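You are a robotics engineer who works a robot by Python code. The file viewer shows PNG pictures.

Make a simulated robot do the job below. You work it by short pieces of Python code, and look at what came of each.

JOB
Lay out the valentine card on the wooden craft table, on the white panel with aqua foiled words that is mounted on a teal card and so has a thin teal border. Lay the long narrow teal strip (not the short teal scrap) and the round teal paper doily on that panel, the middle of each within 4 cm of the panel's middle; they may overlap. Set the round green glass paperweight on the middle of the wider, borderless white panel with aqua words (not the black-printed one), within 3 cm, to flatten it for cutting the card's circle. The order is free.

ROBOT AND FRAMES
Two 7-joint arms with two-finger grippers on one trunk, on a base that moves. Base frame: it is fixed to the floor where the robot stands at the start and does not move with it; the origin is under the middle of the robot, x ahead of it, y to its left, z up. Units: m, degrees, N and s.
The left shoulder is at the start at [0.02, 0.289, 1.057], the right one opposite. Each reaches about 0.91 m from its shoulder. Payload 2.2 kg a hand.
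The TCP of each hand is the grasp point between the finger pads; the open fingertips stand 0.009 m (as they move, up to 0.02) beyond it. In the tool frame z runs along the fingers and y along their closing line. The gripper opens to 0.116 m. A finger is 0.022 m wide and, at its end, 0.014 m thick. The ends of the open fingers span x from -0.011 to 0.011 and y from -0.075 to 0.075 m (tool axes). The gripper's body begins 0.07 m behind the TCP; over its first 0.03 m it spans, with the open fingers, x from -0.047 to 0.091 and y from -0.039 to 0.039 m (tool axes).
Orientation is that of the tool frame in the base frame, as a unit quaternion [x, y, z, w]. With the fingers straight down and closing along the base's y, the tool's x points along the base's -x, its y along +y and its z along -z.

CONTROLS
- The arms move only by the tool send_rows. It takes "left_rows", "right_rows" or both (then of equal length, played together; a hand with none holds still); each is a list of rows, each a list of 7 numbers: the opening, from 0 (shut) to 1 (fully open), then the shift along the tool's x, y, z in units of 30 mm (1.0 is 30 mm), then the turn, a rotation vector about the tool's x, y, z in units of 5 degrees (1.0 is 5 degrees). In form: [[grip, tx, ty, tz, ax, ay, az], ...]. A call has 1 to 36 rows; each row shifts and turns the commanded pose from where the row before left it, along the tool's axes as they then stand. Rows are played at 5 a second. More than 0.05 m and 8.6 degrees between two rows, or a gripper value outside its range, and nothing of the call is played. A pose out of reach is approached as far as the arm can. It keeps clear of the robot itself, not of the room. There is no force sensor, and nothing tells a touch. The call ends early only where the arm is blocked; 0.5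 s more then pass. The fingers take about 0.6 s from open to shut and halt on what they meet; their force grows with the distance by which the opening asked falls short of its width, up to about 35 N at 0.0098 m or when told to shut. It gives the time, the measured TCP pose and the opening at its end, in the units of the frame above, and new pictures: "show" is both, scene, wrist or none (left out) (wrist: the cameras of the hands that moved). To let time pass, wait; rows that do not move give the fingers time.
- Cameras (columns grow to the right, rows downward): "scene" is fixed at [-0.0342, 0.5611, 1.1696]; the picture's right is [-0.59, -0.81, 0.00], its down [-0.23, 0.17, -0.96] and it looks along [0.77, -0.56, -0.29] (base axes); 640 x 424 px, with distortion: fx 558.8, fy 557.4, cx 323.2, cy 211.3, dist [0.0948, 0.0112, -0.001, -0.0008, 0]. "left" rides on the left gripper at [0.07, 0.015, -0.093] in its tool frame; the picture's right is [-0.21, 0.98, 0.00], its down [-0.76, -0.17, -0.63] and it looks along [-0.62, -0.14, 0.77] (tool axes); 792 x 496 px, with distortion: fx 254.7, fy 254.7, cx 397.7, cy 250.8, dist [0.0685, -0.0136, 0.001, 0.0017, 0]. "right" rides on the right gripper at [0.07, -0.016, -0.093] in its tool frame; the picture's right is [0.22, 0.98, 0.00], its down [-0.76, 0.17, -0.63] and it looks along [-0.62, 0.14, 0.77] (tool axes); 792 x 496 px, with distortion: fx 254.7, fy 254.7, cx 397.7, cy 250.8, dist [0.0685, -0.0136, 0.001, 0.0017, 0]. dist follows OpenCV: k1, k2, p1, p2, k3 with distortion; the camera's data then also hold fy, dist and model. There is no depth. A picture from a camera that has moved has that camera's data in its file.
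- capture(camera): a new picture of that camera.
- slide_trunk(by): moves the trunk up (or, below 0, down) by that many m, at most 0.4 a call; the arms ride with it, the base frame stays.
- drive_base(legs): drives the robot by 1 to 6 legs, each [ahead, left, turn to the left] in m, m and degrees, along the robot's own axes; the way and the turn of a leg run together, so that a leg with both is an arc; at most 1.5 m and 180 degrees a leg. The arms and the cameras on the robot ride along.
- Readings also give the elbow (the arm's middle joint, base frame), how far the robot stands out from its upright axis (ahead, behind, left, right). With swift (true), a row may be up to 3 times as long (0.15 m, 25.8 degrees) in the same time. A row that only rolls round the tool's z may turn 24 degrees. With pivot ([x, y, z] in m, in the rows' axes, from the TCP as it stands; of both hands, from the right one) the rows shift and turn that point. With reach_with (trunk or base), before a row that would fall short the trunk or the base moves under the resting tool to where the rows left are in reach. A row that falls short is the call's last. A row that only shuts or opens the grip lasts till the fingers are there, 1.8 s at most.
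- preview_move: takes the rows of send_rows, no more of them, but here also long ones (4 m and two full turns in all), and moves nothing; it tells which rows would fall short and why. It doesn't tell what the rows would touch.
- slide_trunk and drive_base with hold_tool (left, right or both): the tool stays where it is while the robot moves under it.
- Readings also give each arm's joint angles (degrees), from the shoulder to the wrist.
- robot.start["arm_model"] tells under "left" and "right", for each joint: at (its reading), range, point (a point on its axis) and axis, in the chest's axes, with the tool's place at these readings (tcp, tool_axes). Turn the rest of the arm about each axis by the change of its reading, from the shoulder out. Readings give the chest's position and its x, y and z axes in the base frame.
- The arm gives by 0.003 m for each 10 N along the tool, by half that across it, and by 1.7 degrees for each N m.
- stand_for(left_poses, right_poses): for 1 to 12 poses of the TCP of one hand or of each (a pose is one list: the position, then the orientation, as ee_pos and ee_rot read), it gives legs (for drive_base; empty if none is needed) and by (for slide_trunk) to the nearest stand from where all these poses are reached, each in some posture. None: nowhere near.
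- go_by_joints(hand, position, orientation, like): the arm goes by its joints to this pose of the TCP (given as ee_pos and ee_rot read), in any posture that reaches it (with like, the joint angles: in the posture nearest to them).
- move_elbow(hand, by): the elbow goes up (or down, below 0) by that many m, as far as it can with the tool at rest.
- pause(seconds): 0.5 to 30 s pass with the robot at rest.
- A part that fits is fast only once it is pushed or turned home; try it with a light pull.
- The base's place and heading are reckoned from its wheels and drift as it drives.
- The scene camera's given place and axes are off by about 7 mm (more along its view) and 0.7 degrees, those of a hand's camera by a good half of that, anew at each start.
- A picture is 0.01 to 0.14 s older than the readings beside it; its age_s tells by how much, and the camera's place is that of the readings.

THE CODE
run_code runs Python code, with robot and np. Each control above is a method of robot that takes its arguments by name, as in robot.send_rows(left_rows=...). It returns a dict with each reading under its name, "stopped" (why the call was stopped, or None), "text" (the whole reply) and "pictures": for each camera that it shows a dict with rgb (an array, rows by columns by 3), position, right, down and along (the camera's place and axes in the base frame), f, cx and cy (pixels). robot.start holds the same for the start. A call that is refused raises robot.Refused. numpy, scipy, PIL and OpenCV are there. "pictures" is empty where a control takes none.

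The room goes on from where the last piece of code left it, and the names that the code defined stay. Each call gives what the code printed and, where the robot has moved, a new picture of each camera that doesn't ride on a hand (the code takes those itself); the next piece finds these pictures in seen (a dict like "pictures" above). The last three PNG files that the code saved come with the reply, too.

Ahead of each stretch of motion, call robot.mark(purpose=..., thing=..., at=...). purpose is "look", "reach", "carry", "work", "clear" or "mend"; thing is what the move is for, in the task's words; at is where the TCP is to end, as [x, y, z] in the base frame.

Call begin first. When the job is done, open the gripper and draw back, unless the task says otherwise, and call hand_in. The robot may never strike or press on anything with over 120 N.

Request:
begin()

```text
The code runs in /workdir/runs/start0.
time: 0.0
left_ee_pos: [0.5942, 0.3142, 1.0123]
left_ee_rot: [-0.001, 1.0, -0.001, -0.001]
left_width: 0.1144
left_joint angles: [142.2, 2.3, -1.0, 74.9, -1.3, -67.1, -1.6]
left_elbow: [0.2674, 0.3015, 1.326]
right_ee_pos: [0.3617, -0.171, 1.0588]
right_ee_rot: [0.0, 1.0, 0.0, -0.002]
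right_width: 0.1146
right_joint angles: [170.1, 12.4, 30.1, 117.8, -18.0, -60.7, 37.7]
right_elbow: [0.1087, -0.3522, 1.405]
trunk travel left (down, up): [-0.2, 0.29]
robot x, y, heading: [0.0007, -0.0028, 0.1]
stands out: [0.641, 0.275, 0.389, 0.422]
chest position: [0.0033, 0.0009, 1.0564]
chest axes: [[1.0, 0.0, -0.0037], [0.0, 1.0, -0.0003], [0.0037, 0.0003, 1.0]]
at 0 s; pictures: scene
```

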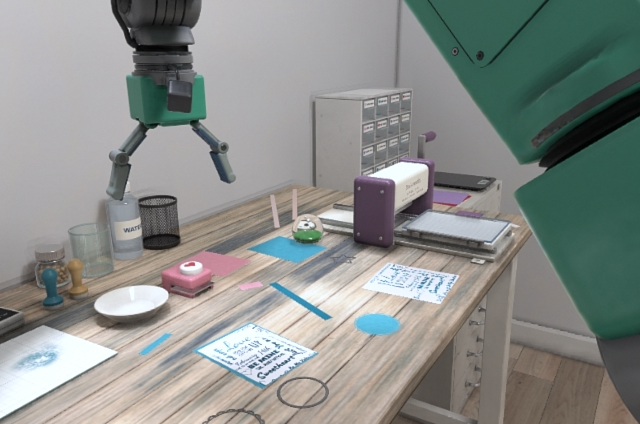

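```python
import numpy as np, cv2
from PIL import Image
print(robot.start.keys())
print(robot.start['text'])
print(robot.start['arm_model'])
P={}
for c in ['scene','left','right']:
    r=robot.capture(camera=c)
    P[c]=r['pictures'][c]
    print(c,{k:v for k,v in P[c].items() if k!='rgb'})
    im=Image.fromarray(P[c]['rgb'])
    im.resize((im.width*2,im.height*2),Image.LANCZOS).save(f'{c}0.png')
```

```text
dict_keys(['stopped', 'text', 'time', 'left_ee_pos', 'left_ee_rot', 'left_width', 'left_joint angles', 'left_elbow', 'right_ee_pos', 'right_ee_rot', 'right_width', 'right_joint angles', 'right_elbow', 'trunk travel left (down, up)', 'robot x, y, heading', 'stands out', 'chest position', 'chest axes', 'pictures', 'arm_model'])
time: 0.0
left_ee_pos: [0.5942, 0.3142, 1.0123]
left_ee_rot: [-0.001, 1.0, -0.001, -0.001]
left_width: 0.1144
left_joint angles: [142.2, 2.3, -1.0, 74.9, -1.3, -67.1, -1.6]
left_elbow: [0.2674, 0.3015, 1.326]
right_ee_pos: [0.3617, -0.171, 1.0588]
right_ee_rot: [0.0, 1.0, 0.0, -0.002]
right_width: 0.1146
right_joint angles: [170.1, 12.4, 30.1, 117.8, -18.0, -60.7, 37.7]
right_elbow: [0.1087, -0.3522, 1.405]
trunk travel left (down, up): [-0.2, 0.29]
robot x, y, heading: [0.0007, -0.0028, 0.1]
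stands out: [0.641, 0.275, 0.389, 0.422]
chest position: [0.0033, 0.0009, 1.0564]
chest axes: [[1.0, 0.0, -0.0037], [0.0, 1.0, -0.0003], [0.0037, 0.0003, 1.0]]
{'left': {'at': [142.15, 2.26, -0.96, 74.9, -1.29, -67.06, -1.64], 'range': [[-66.0, 170.0], [-23.0, 147.0], [-147.0, 147.0], [2.0, 144.0], [-164.0, 164.0], [-115.0, 115.0], [-172.0, 172.0]], 'point': [[0.0161, 0.2153, 0.0012], [0.0161, 0.2883, 0.0012], [0.0828, 0.2925, 0.0876], [0.263, 0.3031, 0.2701], [0.3742, 0.307, 0.2577], [0.5851, 0.313, 0.17], [0.5854, 0.313, 0.115]], 'axis': [[0.0, -1.0, -0.0003], [-0.7919, -0.0002, 0.6107], [-0.6102, -0.0392, -0.7913], [-0.0373, 0.9991, -0.0207], [-0.923, -0.0265, 0.3839], [0.0287, -0.9996, -0.0001], [-0.0063, -0.0003, 1.0]], 'slides': [False, False, False, False, False, False, False], 'tcp': [0.5864, 0.3131, -0.0376], 'tool_axes': [[-1.0, -0.0001, -0.0063], [-0.0001, 1.0, 0.0003], [0.0063, 0.0003, -1.0]]}, 'right': {'at': [170.08, 12.37, 30.15, 117.81, -18.03, -60.72, 37.68], 'range': [[-66.0, 170.0], [-23.0, 147.0], [-147.0, 147.0], [2.0, 144.0], [-164.0, 164.0], [-115.0, 115.0], [-172.0, 172.0]], 'point': [[0.0161, -0.2159, 0.001], [0.0161, -0.2889, 0.001], [0.0341, -0.3123, 0.1061], [0.1033, -0.3516, 0.3502], [0.1951, -0.293, 0.3242], [0.3535, -0.171, 0.2135], [0.3538, -0.171, 0.1585]], 'axis': [[0.0, -1.0, -0.0003], [0.9857, 0.0001, -0.1687], [0.1648, -0.2145, 0.9627], [-0.4638, 0.8446, 0.2675], [0.6931, 0.534, -0.4843], [0.6118, -0.791, 0.0035], [0.0064, 0.0006, -1.0]], 'slides': [False, False, False, False, False, False, False], 'tcp': [0.3548, -0.1709, 0.0059], 'tool_axes': [[-1.0, -0.0008, -0.0064], [-0.0008, 1.0, 0.0006], [0.0064, 0.0006, -1.0]]}}
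scene {'position': array([-0.0342,  0.5611,  1.1696]), 'right': array([-0.5894, -0.8079,  0.    ]), 'down': array([-0.231 ,  0.1685, -0.9582]), 'along': array([ 0.7741, -0.5648, -0.2859]), 'f': 558.8, 'cx': 323.2, 'cy': 211.3, 'fy': 557.4, 'dist': array([ 0.0948,  0.0112, -0.001 , -0.0008,  0.    ]), 'model': 'radial', 'age_s': 0.12}
left {'position': array([0.5238, 0.3299, 1.1075]), 'right': array([2.148e-01, 9.766e-01, 8.000e-04]), 'down': array([ 0.7568, -0.1669,  0.632 ]), 'along': array([ 0.6174, -0.1351, -0.7749]), 'f': 254.7, 'cx': 397.7, 'cy': 250.8, 'fy': 254.7, 'dist': array([ 0.0685, -0.0136,  0.001 ,  0.0017,  0.    ]), 'model': 'radial', 'age_s': 0.126}
right {'position': array([ 0.2932, -0.1844,  1.1516]), 'right': array([-0.2129,  0.9771,  0.0015]), 'down': array([0.7576, 0.164 , 0.6316]), 'along': array([ 0.617 ,  0.1356, -0.7752]), 'f': 254.7, 'cx': 397.7, 'cy': 250.8, 'fy': 254.7, 'dist': array([ 0.0685, -0.0136,  0.001 ,  0.0017,  0.    ]), 'model': 'radial', 'age_s': 0.142}
at 0 s; pictures: scene0.png, left0.png, right0.png
```

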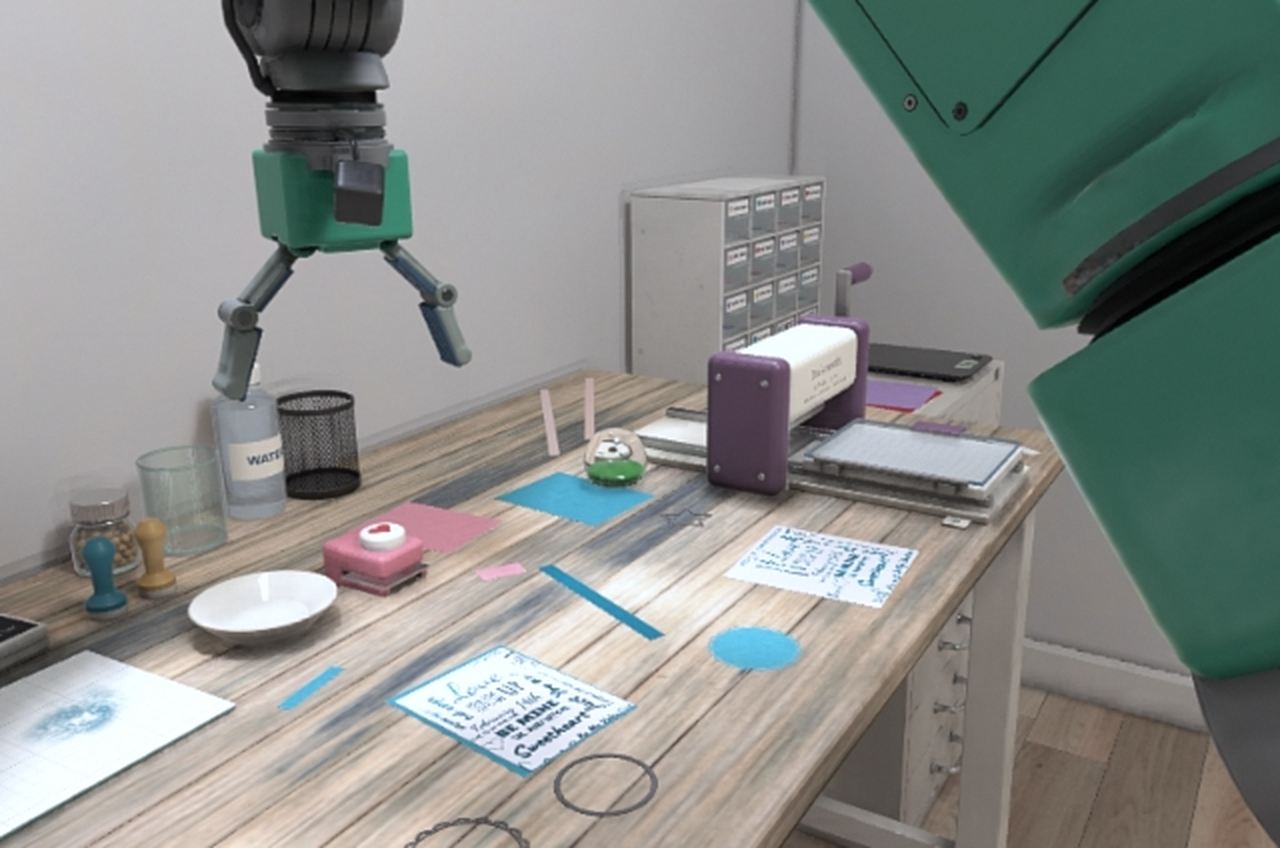

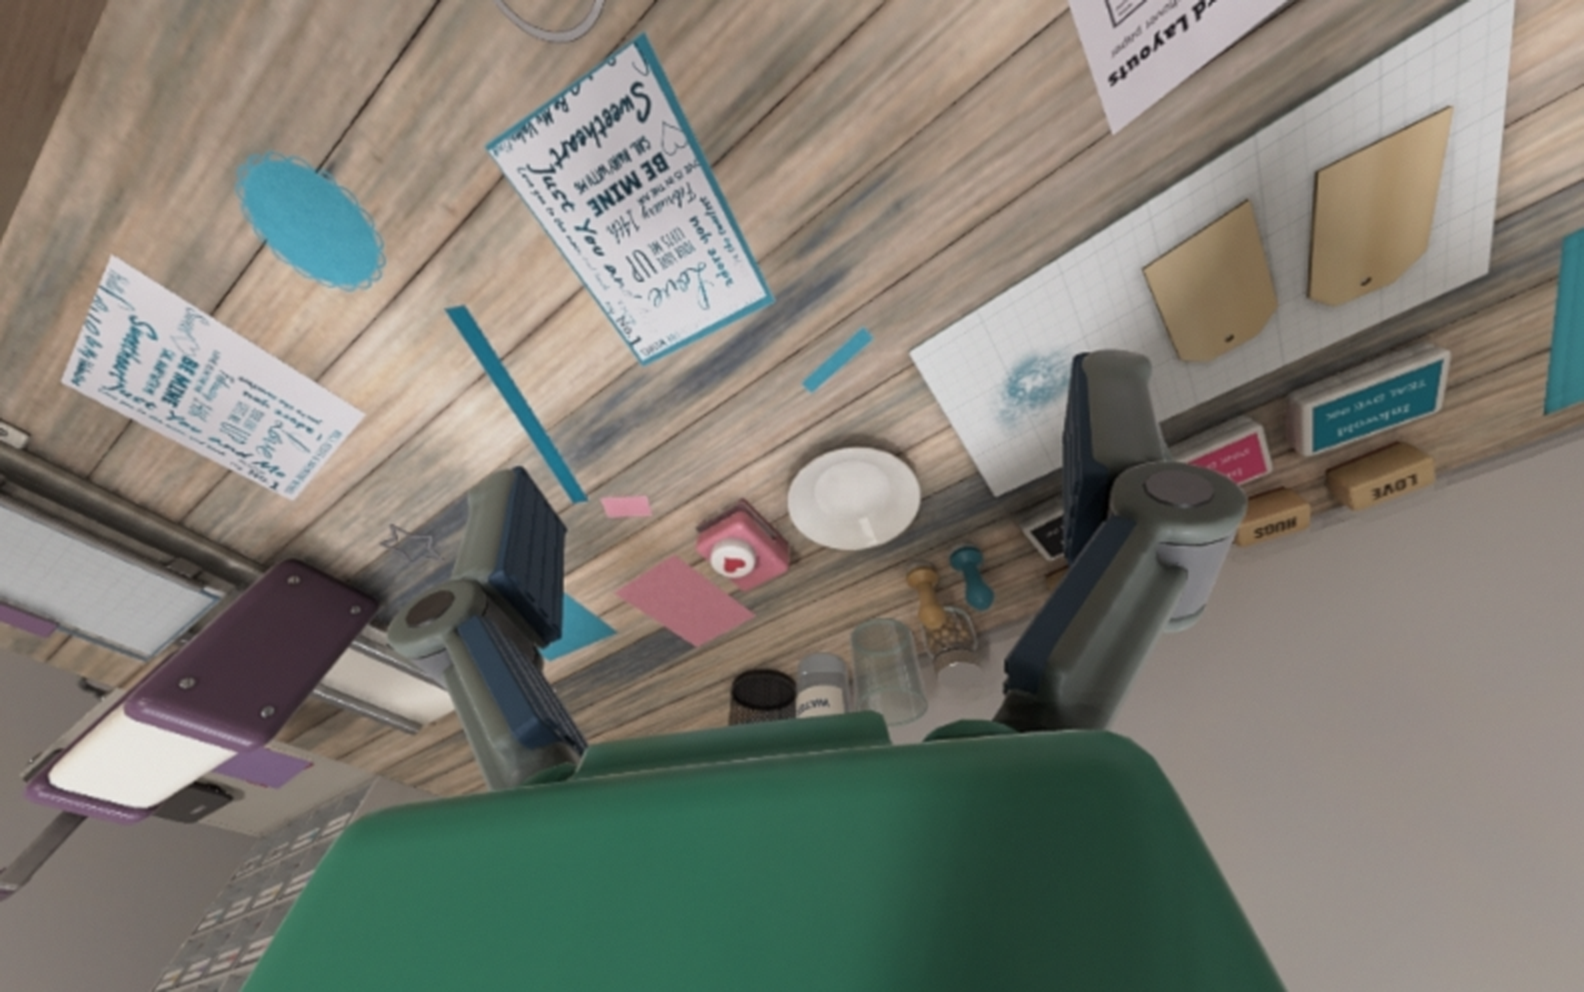

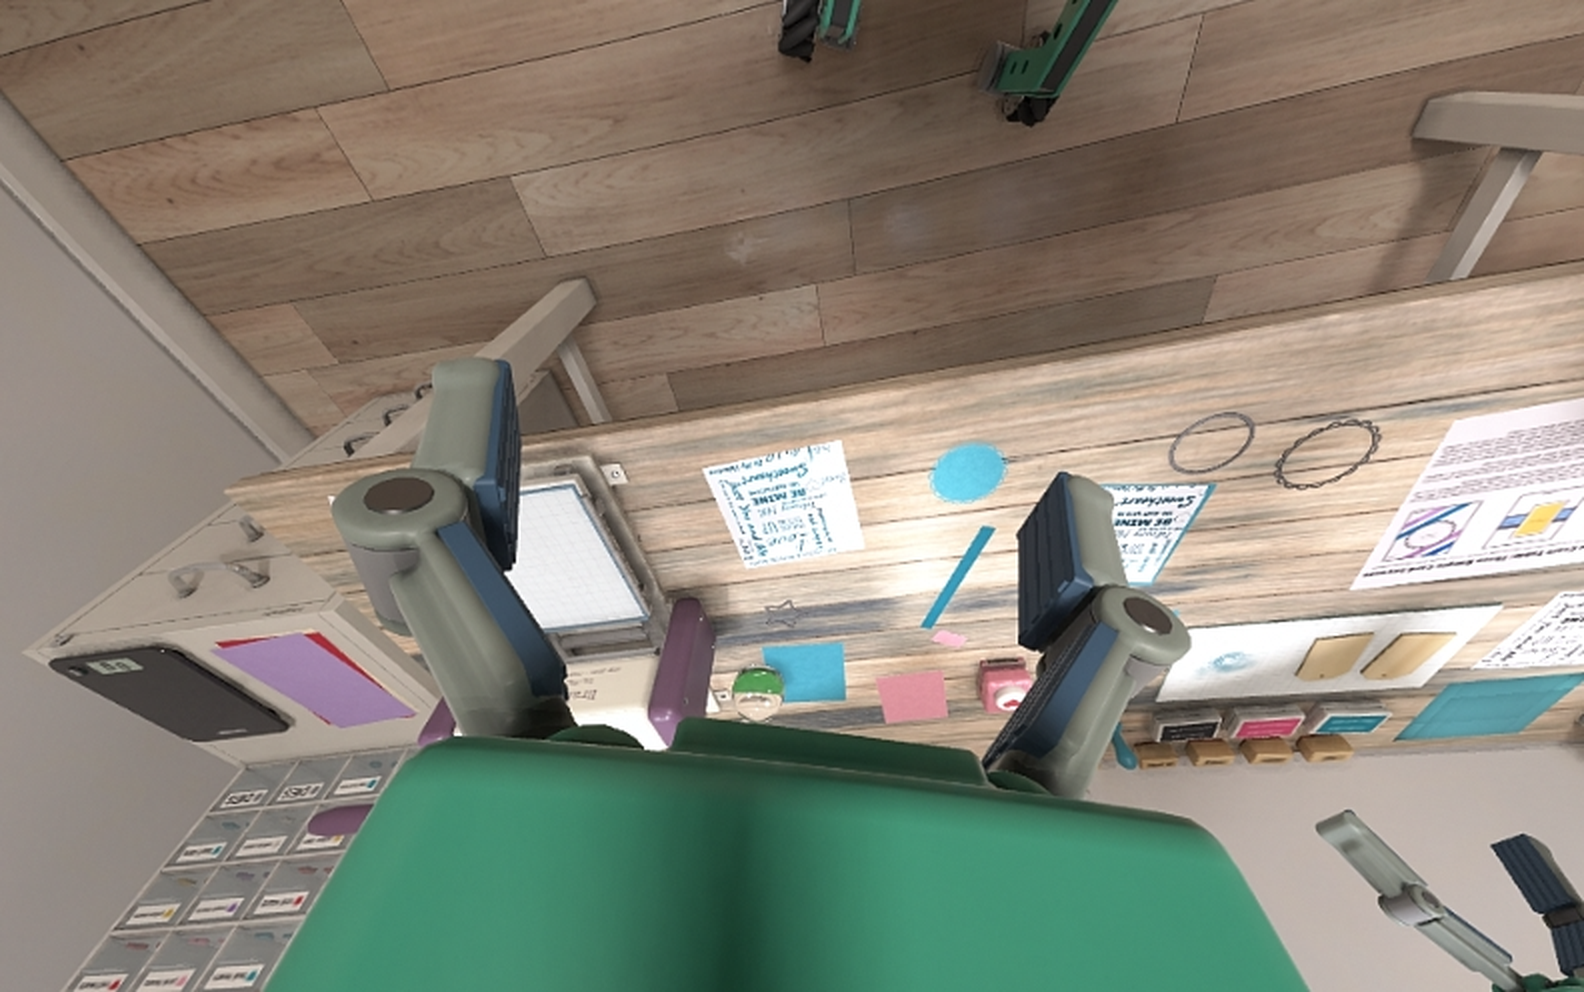

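```python
def zoom(pic,box,s,name,grid=10):
    rgb=pic['rgb'] if isinstance(pic,dict) else pic
    x0,y0,x1,y1=box
    im=cv2.resize(rgb[y0:y1,x0:x1],None,fx=s,fy=s,interpolation=cv2.INTER_CUBIC)
    im=np.ascontiguousarray(im)
    for x in range((x0//grid+1)*grid,x1,grid):
        X=int((x-x0+0.5)*s)
        cv2.line(im,(X,0),(X,8),(255,0,0),1)
        if x%(2*grid)==0: cv2.putText(im,str(x),(X-12,20),cv2.FONT_HERSHEY_SIMPLEX,0.4,(255,0,0),1)
    for y in range((y0//grid+1)*grid,y1,grid):
        Y=int((y-y0+0.5)*s)
        cv2.line(im,(0,Y),(8,Y),(255,0,0),1)
        if y%(2*grid)==0: cv2.putText(im,str(y),(10,Y+4),cv2.FONT_HERSHEY_SIMPLEX,0.4,(255,0,0),1)
    Image.fromarray(im).save(name)
zoom(P['scene'],(180,190,480,410),5,'a.png')
zoom(P['left'],(20,0,440,340),3.5,'b.png')
zoom(P['right'],(330,195,630,375),5,'c.png')
```

```text
at 0 s; pictures: a.png, b.png, c.png
```

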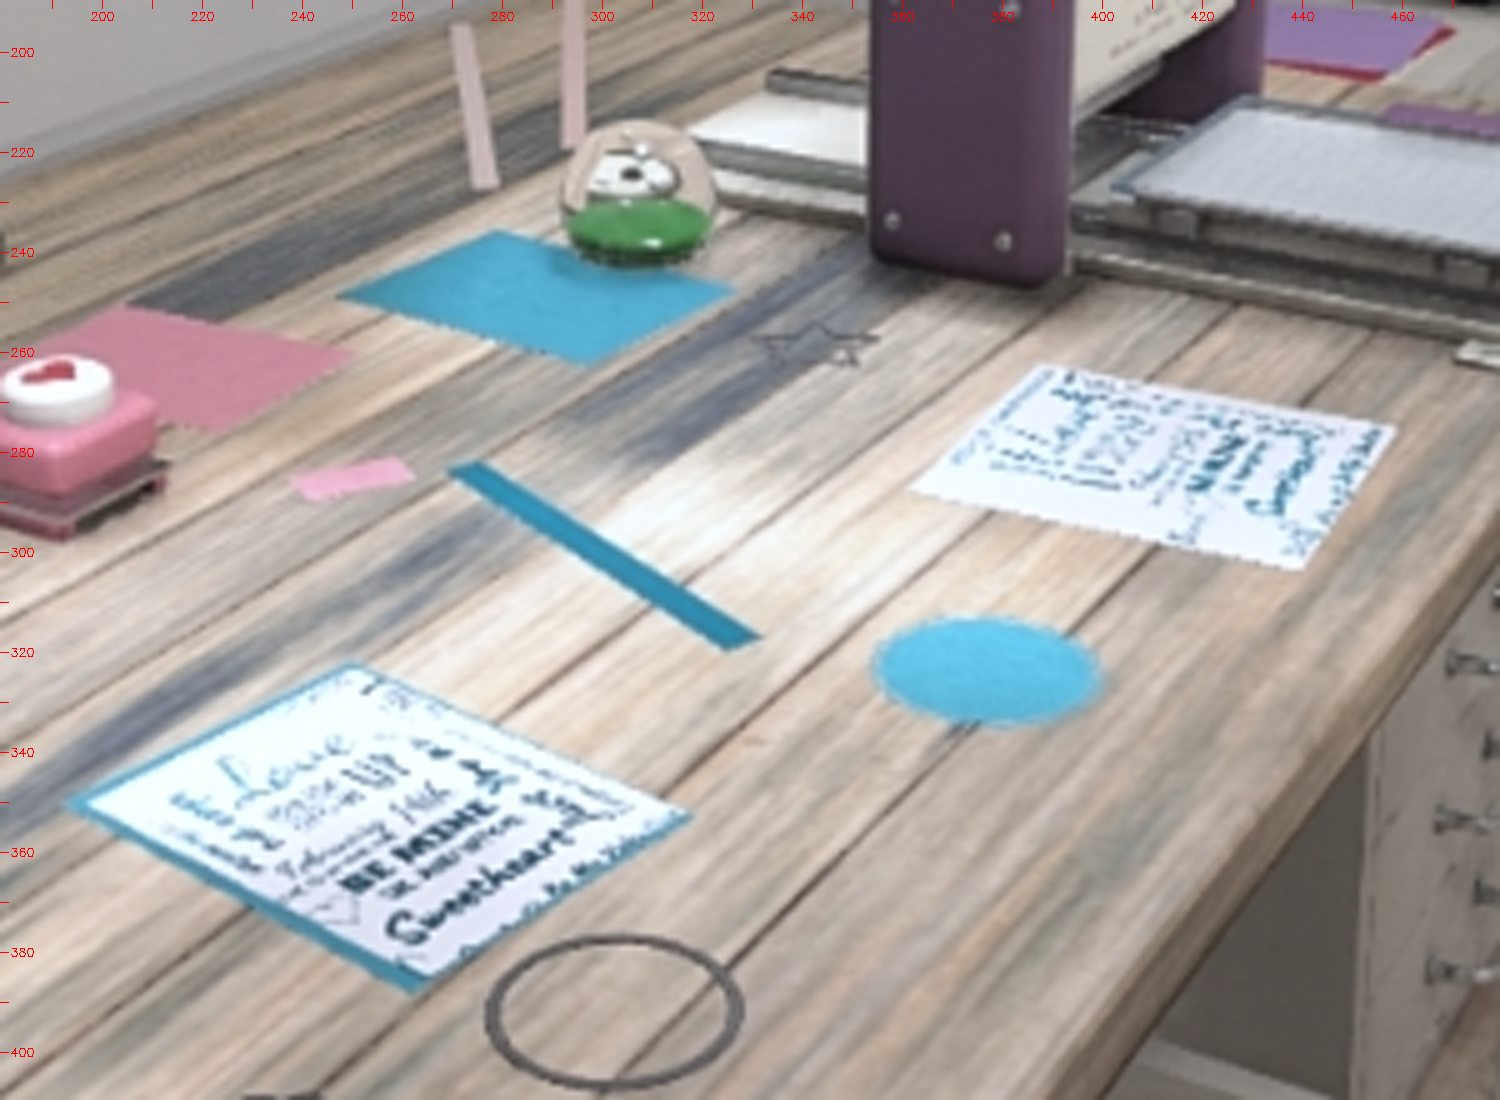

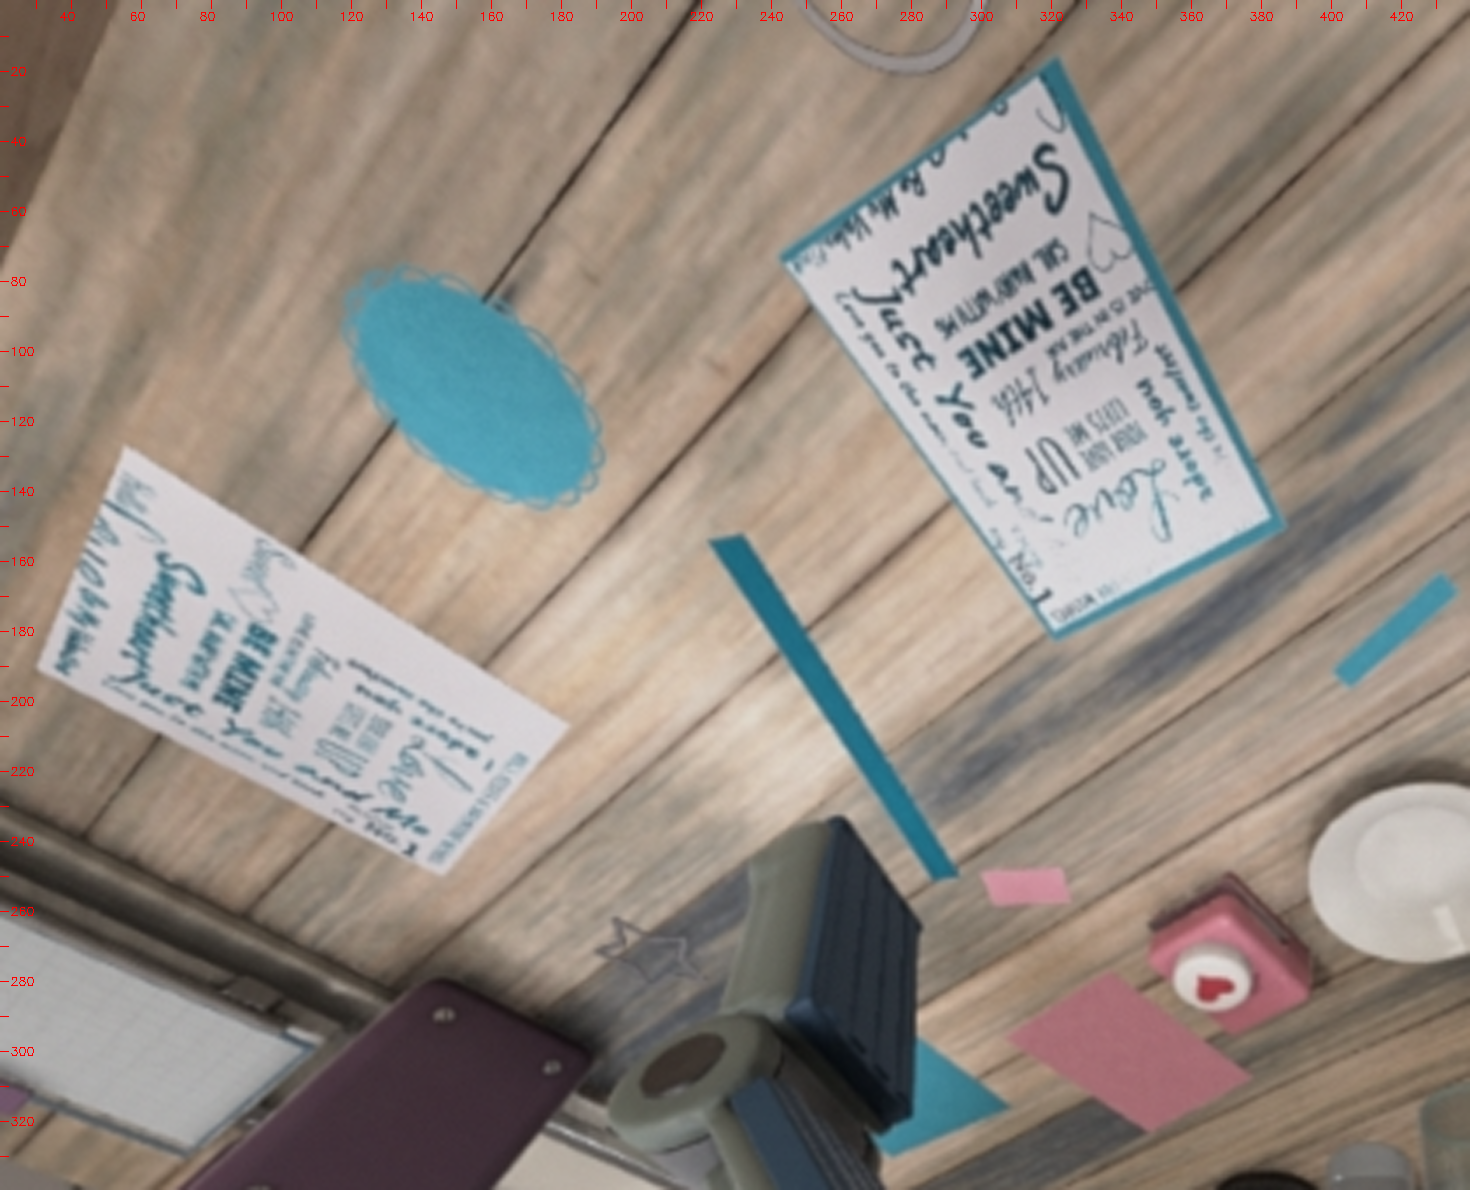

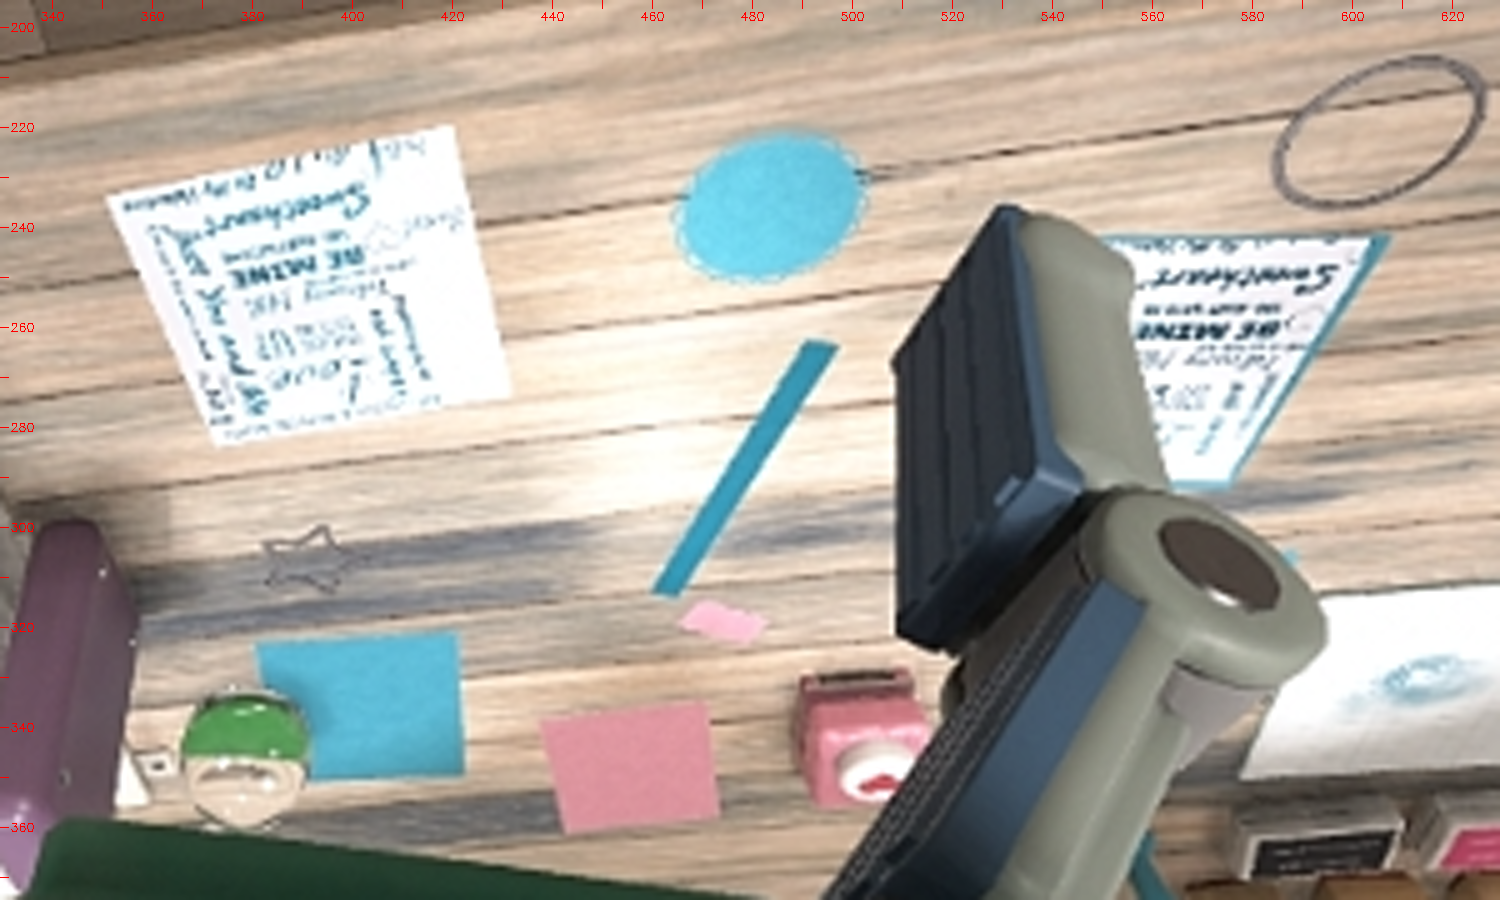

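```python
from scipy.spatial.transform import Rotation as R
from scipy.optimize import least_squares
def K(p): return np.array([[p['f'],0,p['cx']],[0,p.get('fy',p['f']),p['cy']],[0,0,1.]])
def Rc(p):
    M=np.array([p['right'],p['down'],p['along']]).T
    u,s,vt=np.linalg.svd(M); return u@vt
def ray(p,uv,corr=None):
    n=cv2.undistortPointsIter(np.array([[uv]],float),K(p),np.array(p['dist'],float),None,None,(3,50,1e-10))[0,0]
    Rm=Rc(p); o=np.array(p['position'],float)
    if corr is not None:
        o=o+Rm@corr[:3]; Rm=Rm@R.from_rotvec(corr[3:]).as_matrix()
    d=Rm@np.array([n[0],n[1],1]); return o,d/np.linalg.norm(d)
def proj(p,X,corr=None):
    Rm=Rc(p); o=np.array(p['position'],float)
    if corr is not None:
        o=o+Rm@corr[:3]; Rm=Rm@R.from_rotvec(corr[3:]).as_matrix()
    Xc=(np.atleast_2d(X)-o)@Rm
    uv,_=cv2.projectPoints(Xc.reshape(-1,1,3),np.zeros(3),np.zeros(3),K(p),np.array(p['dist'],float))
    return uv[:,0].squeeze()
def onz(p,uv,z,corr=None):
    o,d=ray(p,uv,corr); return o+d*(z-o[2])/d[2]
def tri(rays):
    A=np.zeros((3,3));b=np.zeros(3)
    for o,d in rays:
        M=np.eye(3)-np.outer(d,d);A+=M;b+=M@o
    return np.linalg.solve(A,b)
S=lambda X,Y:(180+X/5-.5,190+Y/5-.5)
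L=lambda X,Y:(20+X/3.5-.5,Y/3.5-.5)
Rr=lambda X,Y:(330+X/5-.5,195+Y/5-.5)
obs={
'A_fl':dict(scene=S(62,803),left=L(1287,526),right=Rr(1228,490)),
'A_fr':dict(scene=S(352,660),left=L(1056,641)),
'A_nr':dict(scene=S(695,817),left=L(778,257)),
'A_nl':dict(scene=S(412,995),left=L(1058,56),right=Rr(1392,235)),
'B_fl':dict(scene=S(910,489),left=L(571,725),right=Rr(512,396)),
'B_fr':dict(scene=S(1043,364),left=L(444,876),right=Rr(217,447)),
'B_nr':dict(scene=S(1397,427),left=L(36,667),right=Rr(105,196)),
'B_nl':dict(scene=S(1303,570),left=L(126,445),right=Rr(453,125)),
'S_fl':dict(scene=S(445,470),left=L(959,876),right=Rr(677,598)),
'S_fr':dict(scene=S(478,460),left=L(934,881),right=Rr(651,593)),
'S_nr':dict(scene=S(763,637),left=L(708,540),right=Rr(806,339)),
'S_nl':dict(scene=S(727,652),left=L(743,534),right=Rr(839,346)),
'P_nr':dict(scene=S(357,354),left=L(1006,1038),right=Rr(541,721)),
'P_fr':dict(scene=S(125,304),left=L(1152,1133),right=Rr(565,834)),
'P_nl':dict(left=L(1114,971),right=Rr(706,701)),
'P_fl':dict(left=L(1252,1078),right=Rr(720,815)),
'T_fl':dict(scene=S(334,295),left=L(1011,1107),right=Rr(465,774)),
'T_fr':dict(scene=S(497,229),left=L(891,1158)),
'T_nr':dict(scene=S(739,289),right=Rr(256,645)),
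'T_nl':dict(scene=S(586,367),right=Rr(458,632)),
}
X0={}
for k,v in obs.items():
    X0[k]=tri([ray(P[c],uv) for c,uv in v.items()])
    print(k,X0[k].round(4),[np.round(proj(P[c],X0[k])-uv,1) for c,uv in v.items()])
names=list(obs); cams=['scene','left','right']
sig={'scene':[.005,.005,.008]+[np.radians(.5)]*3,'left':[.003,.003,.004]+[np.radians(.3)]*3,'right':[.003,.003,.004]+[np.radians(.3)]*3}
def res(x):
    z=x[0];cc={c:x[1+6*i:7+6*i] for i,c in enumerate(cams)};pts=x[19:].reshape(-1,2)
    r=[]
    for k,p in zip(names,pts):
        for c,uv in obs[k].items():
            r+=list((proj(P[c],np.array([p[0],p[1],z]),cc[c])-uv)/0.4)
    for c in cams: r+=list(cc[c]/sig[c])
    return np.array(r)
x0=np.r_[np.mean([X0[k][2] for k in names]),np.zeros(18),np.array([X0[k][:2] for k in names]).ravel()]
sol=least_squares(res,x0,x_scale=0.001)
cov=np.linalg.inv(sol.jac.T@sol.jac)
print('z',sol.x[0],np.sqrt(cov[0,0]),'rms',np.sqrt(np.mean(sol.fun**2)))
CC={c:sol.x[1+6*i:7+6*i] for i,c in enumerate(cams)}
for c in cams: print(c,CC[c][:3].round(4),np.degrees(CC[c][3:]).round(2))
PT=dict(zip(names,sol.x[19:].reshape(-1,2)))
for k in names: print(k,PT[k].round(4))
ZT=sol.x[0]
```

```text
A_fl [0.635  0.2941 0.7589] [array([2.9, 0.1]), array([2.1, 3.7]), array([ 1.5, -1. ])]
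A_fr [0.6525 0.1944 0.7653] [array([ 1.9, -0.7]), array([2.3, 0.1])]
A_nr [0.5199 0.1617 0.7642] [array([ 1.8, -1.1]), array([3. , 0.3])]
A_nl [0.4983 0.2621 0.7598] [array([ 2.8, -0.5]), array([3.4, 5. ]), array([ 1.8, -0.7])]
B_fl [ 0.6524 -0.028   0.7589] [array([2.3, 1.2]), array([1.4, 2.3]), array([1.1, 0.3])]
B_fr [ 0.7126 -0.1466  0.7577] [array([2.3, 1.4]), array([1. , 2.1]), array([1.1, 0.6])]
B_nr [ 0.5873 -0.2083  0.759 ] [array([3.2, 1.7]), array([1.5, 2.1]), array([1.5, 1.7])]
B_nl [ 0.527  -0.0896  0.7602] [array([2.3, 1.2]), array([1.6, 2. ]), array([1. , 1.1])]
S_fl [0.767  0.0917 0.7573] [array([2.8, 0.7]), array([1.9, 2.4]), array([ 1. , -0.4])]
S_fr [0.7668 0.0781 0.7574] [array([2.7, 0.8]), array([1.8, 2.3]), array([ 1. , -0.2])]
S_nr [0.5948 0.0794 0.7591] [array([2.9, 0.8]), array([2.6, 3. ]), array([1.4, 0.2])]
S_nl [0.5951 0.0935 0.7589] [array([2.7, 0.4]), array([2.7, 2.7]), array([ 1.3, -0. ])]
P_nr [0.8881 0.0601 0.7553] [array([2.6, 0.8]), array([1.6, 2. ]), array([ 0.7, -0.3])]
P_fr [0.9995 0.1102 0.7541] [array([1.5, 0.8]), array([0.7, 2.1]), array([ 0.5, -0.8])]
P_nl [0.8479 0.1386 0.7544] [array([-0.2,  1.6]), array([ 0.4, -1.1])]
P_fl [0.954  0.1895 0.7554] [array([-0.1,  1.4]), array([ 0.2, -1. ])]
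T_fl [0.9515 0.0348 0.7548] [array([2.9, 1.2]), array([1.7, 2. ]), array([ 0.7, -0. ])]
T_fr [ 0.9523 -0.0417  0.7727] [array([ 0.9, -0.7]), array([ 1.2, -0.5])]
T_nr [ 0.8621 -0.1052  0.7539] [array([0.6, 1.1]), array([0.1, 1. ])]
T_nl [ 0.8288 -0.0049  0.7533] [array([0.5, 0.9]), array([0.1, 0.9])]
z 0.7598077265650021 0.00349616779461133 rms 0.5449401228538742
scene [0.0037 0.001  0.0013] [-0.04  0.34  0.37]
left [ 0.001   0.0012 -0.    ] [-0.11 -0.32  0.24]
right [ 0.0005 -0.0004  0.0002] [ 0.09  0.23 -0.4 ]
A_fl [0.6313 0.2918]
A_fr [0.6551 0.1876]
A_nr [0.5194 0.1563]
A_nl [0.4954 0.2603]
B_fl [ 0.648  -0.0291]
B_fr [ 0.7068 -0.1464]
B_nr [ 0.5825 -0.2089]
B_nl [ 0.5234 -0.0913]
S_fl [0.7607 0.0904]
S_fr [0.7607 0.0768]
S_nr [0.5909 0.0777]
S_nl [0.5912 0.0919]
P_nr [0.8784 0.0597]
P_fr [0.986  0.1093]
P_nl [0.841  0.1397]
P_fl [0.9462 0.1898]
T_fl [0.9402 0.0347]
T_fr [ 0.9718 -0.0645]
T_nr [ 0.8455 -0.1037]
T_nl [ 0.8128 -0.005 ]
at 0 s; pictures: none, as the robot has not moved
```

```python
for c,uv in dict(scene=S(987,672),left=L(473,387),right=Rr(771,207)).items(): print('doily',c,onz(P[c],uv,ZT,CC[c]).round(4))
def topview(p,corr,z,xr,yr,s=0.001):
    xs=np.arange(xr[1],xr[0],-s); ys=np.arange(yr[1],yr[0],-s)
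    Y,X=np.meshgrid(ys,xs)
    pts=np.c_[X.ravel(),Y.ravel(),np.full(X.size,z)]
    Rm=Rc(p); o=np.array(p['position'],float)
    if corr is not None:
        o=o+Rm@corr[:3]; Rm=Rm@R.from_rotvec(corr[3:]).as_matrix()
    Xc=(pts-o)@Rm
    x=Xc[:,0]/Xc[:,2];y=Xc[:,1]/Xc[:,2];r2=x*x+y*y
    k1,k2,p1,p2,k3=p['dist']
    f=1+k1*r2+k2*r2**2
    xd=x*f+2*p1*x*y+p2*(r2+2*x*x);yd=y*f+p1*(r2+2*y*y)+2*p2*x*y
    u=p['f']*xd+p['cx'];v=p['fy']*yd+p['cy']
    bad=(Xc[:,2]<=0.01)|(r2>4.5);u[bad]=-10
    im=cv2.remap(p['rgb'],u.reshape(X.shape).astype(np.float32),v.reshape(X.shape).astype(np.float32),cv2.INTER_CUBIC)
    return im
def gridtop(im,xr,yr,s,step=0.05):
    im=im.copy()
    for x in np.arange(np.ceil(xr[0]/step)*step,xr[1],step):
        r=int(round((xr[1]-x)/s)); cv2.line(im,(0,r),(12,r),(255,0,0),1); cv2.putText(im,f'{x:.2f}',(14,r+4),cv2.FONT_HERSHEY_SIMPLEX,0.4,(255,0,0),1)
        for y in np.arange(np.ceil(yr[0]/step)*step,yr[1],step):
            c=int(round((yr[1]-y)/s)); cv2.drawMarker(im,(c,r),(255,0,0),cv2.MARKER_CROSS,5,1)
    for y in np.arange(np.ceil(yr[0]/step)*step,yr[1],step):
        c=int(round((yr[1]-y)/s)); cv2.line(im,(c,0),(c,12),(255,0,0),1); cv2.putText(im,f'{y:.2f}',(c-16,24),cv2.FONT_HERSHEY_SIMPLEX,0.4,(255,0,0),1)
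    return im
xr=(0.35,1.15);yr=(-0.5,0.6)
for c in cams:
    Image.fromarray(gridtop(topview(P[c],CC[c],ZT,xr,yr,0.0008),xr,yr,0.0008)).save(f'top_{c}.png')
```

```text
doily scene [0.5328 0.0372 0.7598]
doily left [0.5314 0.0358 0.7598]
doily right [0.5323 0.0354 0.7598]
at 0 s; pictures: top_scene.png, top_left.png, top_right.png
```

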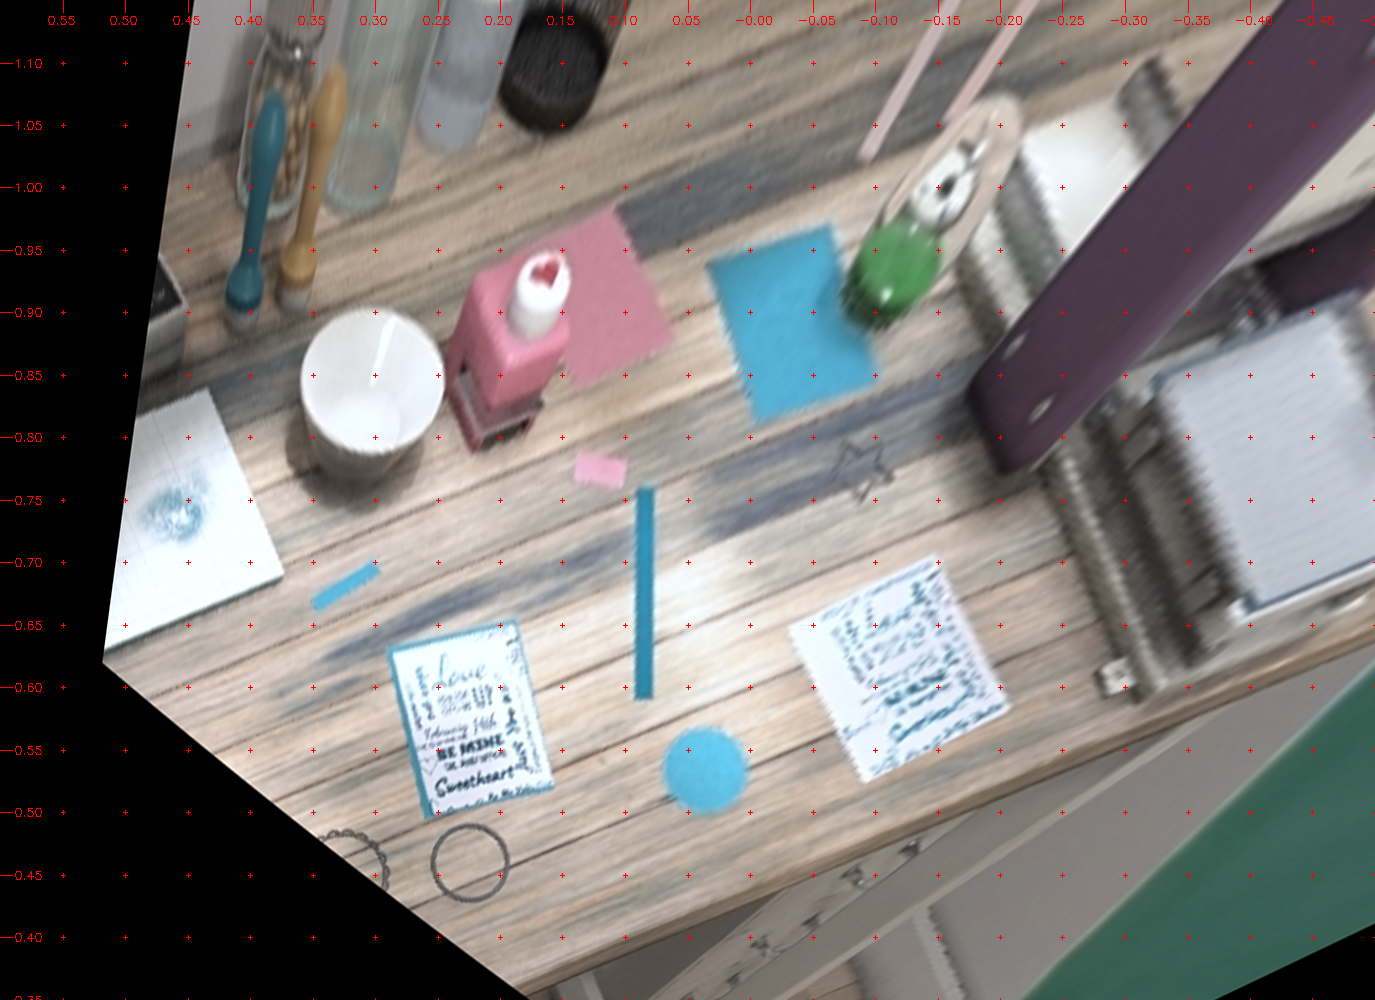

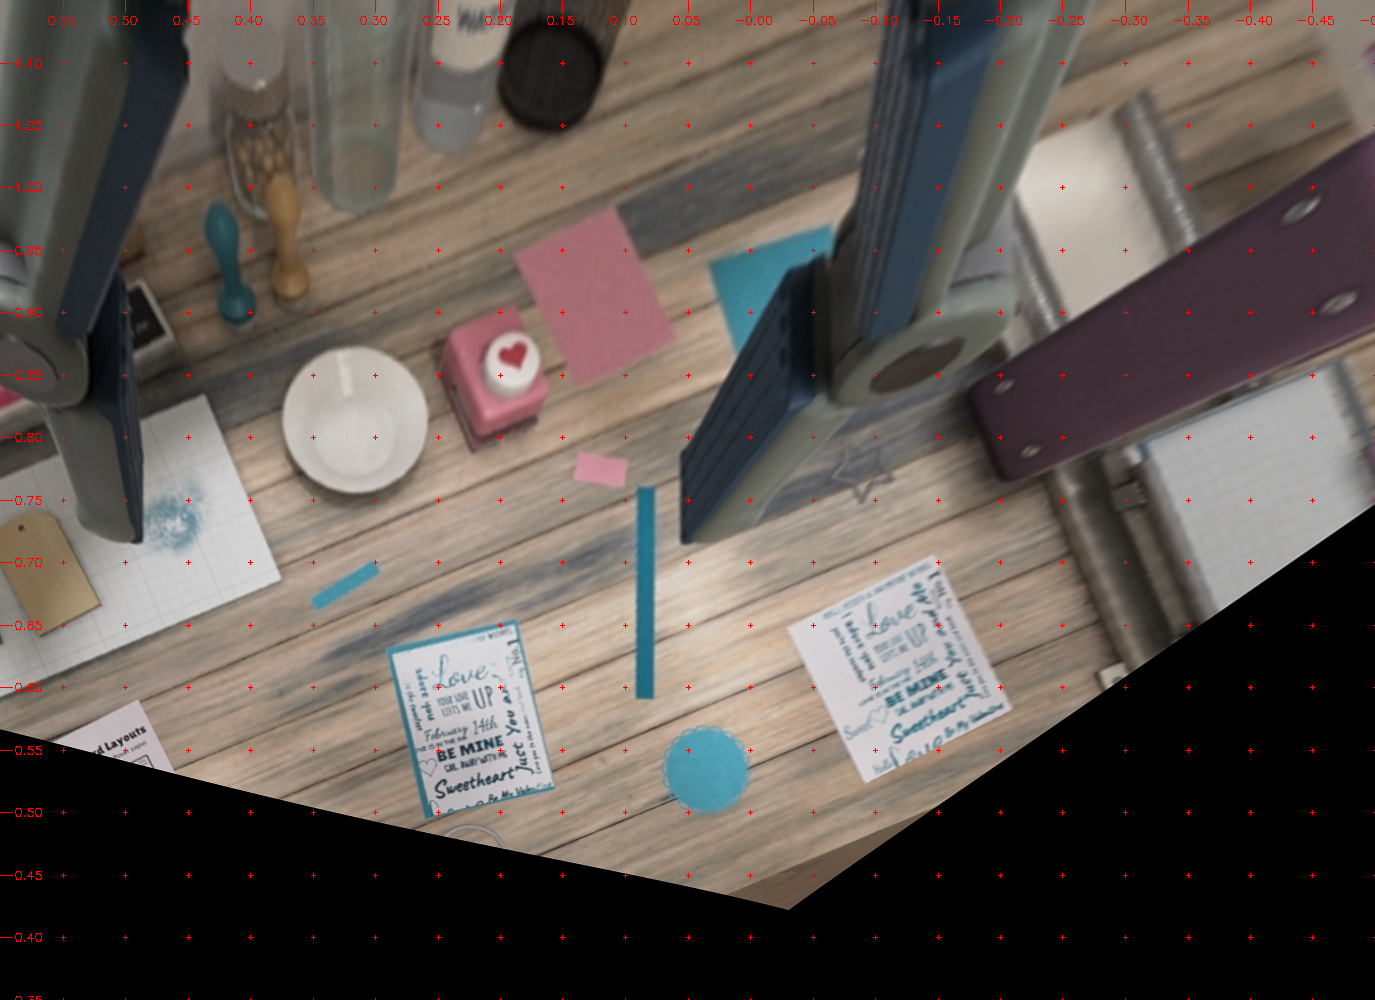

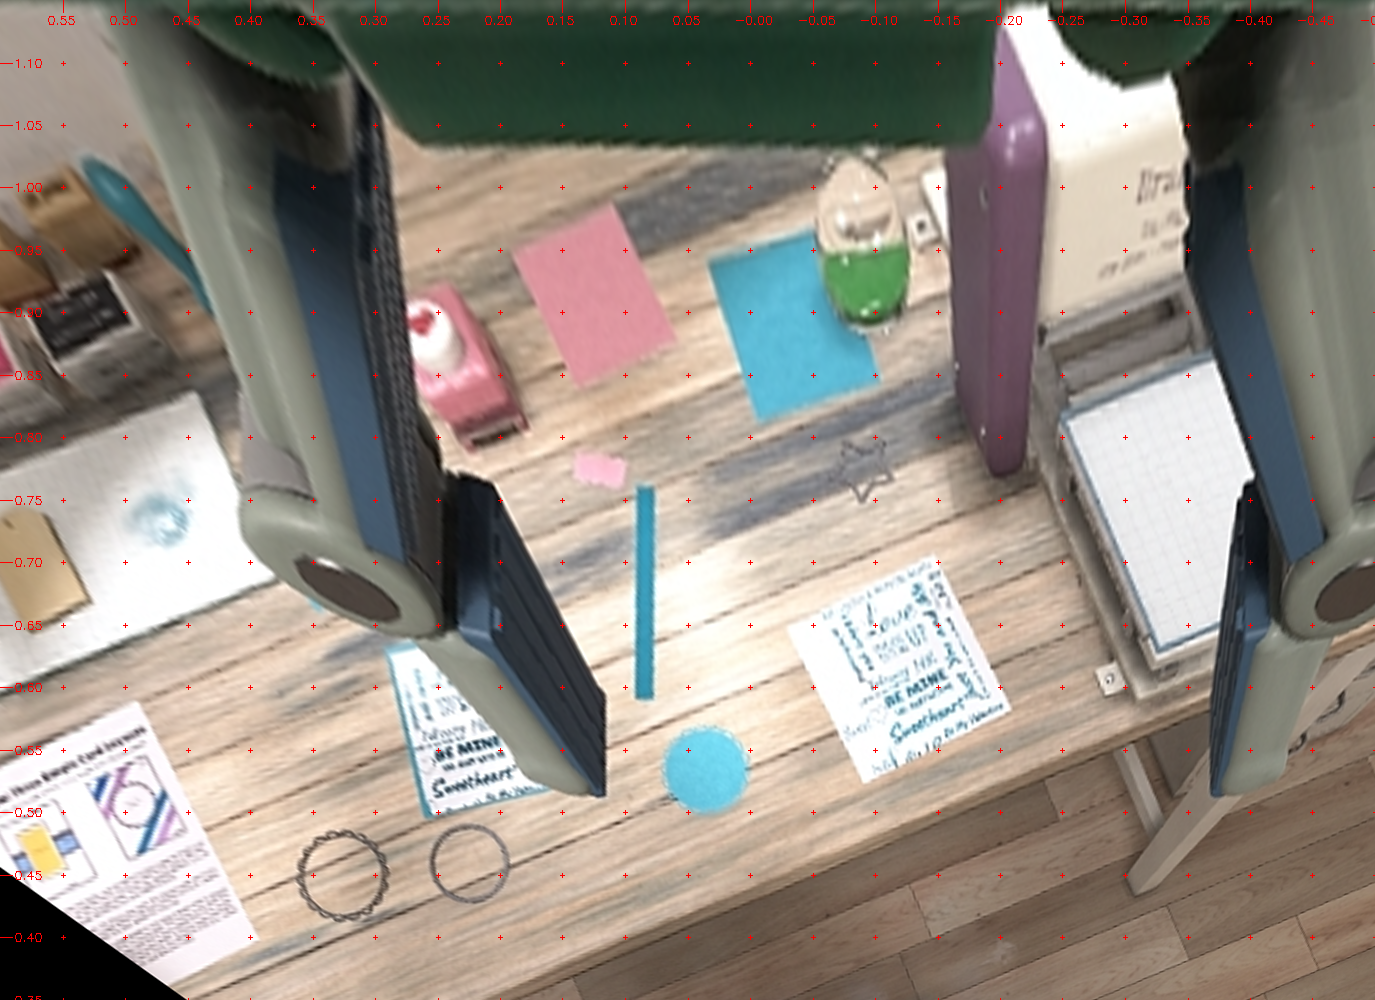

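```python
zoom(P['scene'],(95,100,250,210),9,'a.png')
zoom(P['left'],(180,160,640,400),3.3,'b.png')
zoom(P['right'],(150,0,640,400),3,'c.png')
for uv in [(405,28),(517,60),(291,145),(708,66)]: print(uv,onz(P['right'],uv,0.02,CC['right']).round(3))
# paperweight: centre of the ball and of green disc
print(tri([ray(P['scene'],S(640,195),CC['scene']),ray(P['right'],Rr(246,757),CC['right'])]))
# machine plate top
print(tri([ray(P['scene'],(709/2,356/2),CC['scene']),ray(P['left'],(245/2,750/2),CC['left'])]))
for uv in [(142.5,127.5),(119,157.5),(195,125),(223,147.5),(116,198),(231,182)]:
    o,d=ray(P['scene'],uv,CC['scene']); print(uv,(o+d*(0.5942-o[0])/d[0]-np.array(robot.start['left_ee_pos'])).round(4))
```

```text
(405, 28) [ 0.269 -0.166  0.02 ]
(517, 60) [0.267 0.233 0.02 ]
(291, 145) [ 0.727 -0.547  0.02 ]
(708, 66) [0.158 0.873 0.02 ]
[ 0.90600251 -0.09627303  0.78626228]
[ 0.82396329 -0.15957113  0.90891593]
(142.5, 127.5) [0.     0.0287 0.0653]
(119, 157.5) [0.     0.0578 0.0346]
(195, 125) [ 0.     -0.0333  0.0633]
(223, 147.5) [ 0.     -0.0678  0.0327]
(116, 198) [ 0.      0.066  -0.0104]
(231, 182) [ 0.     -0.0761 -0.0127]
at 0 s; pictures: a.png, b.png, c.png
```

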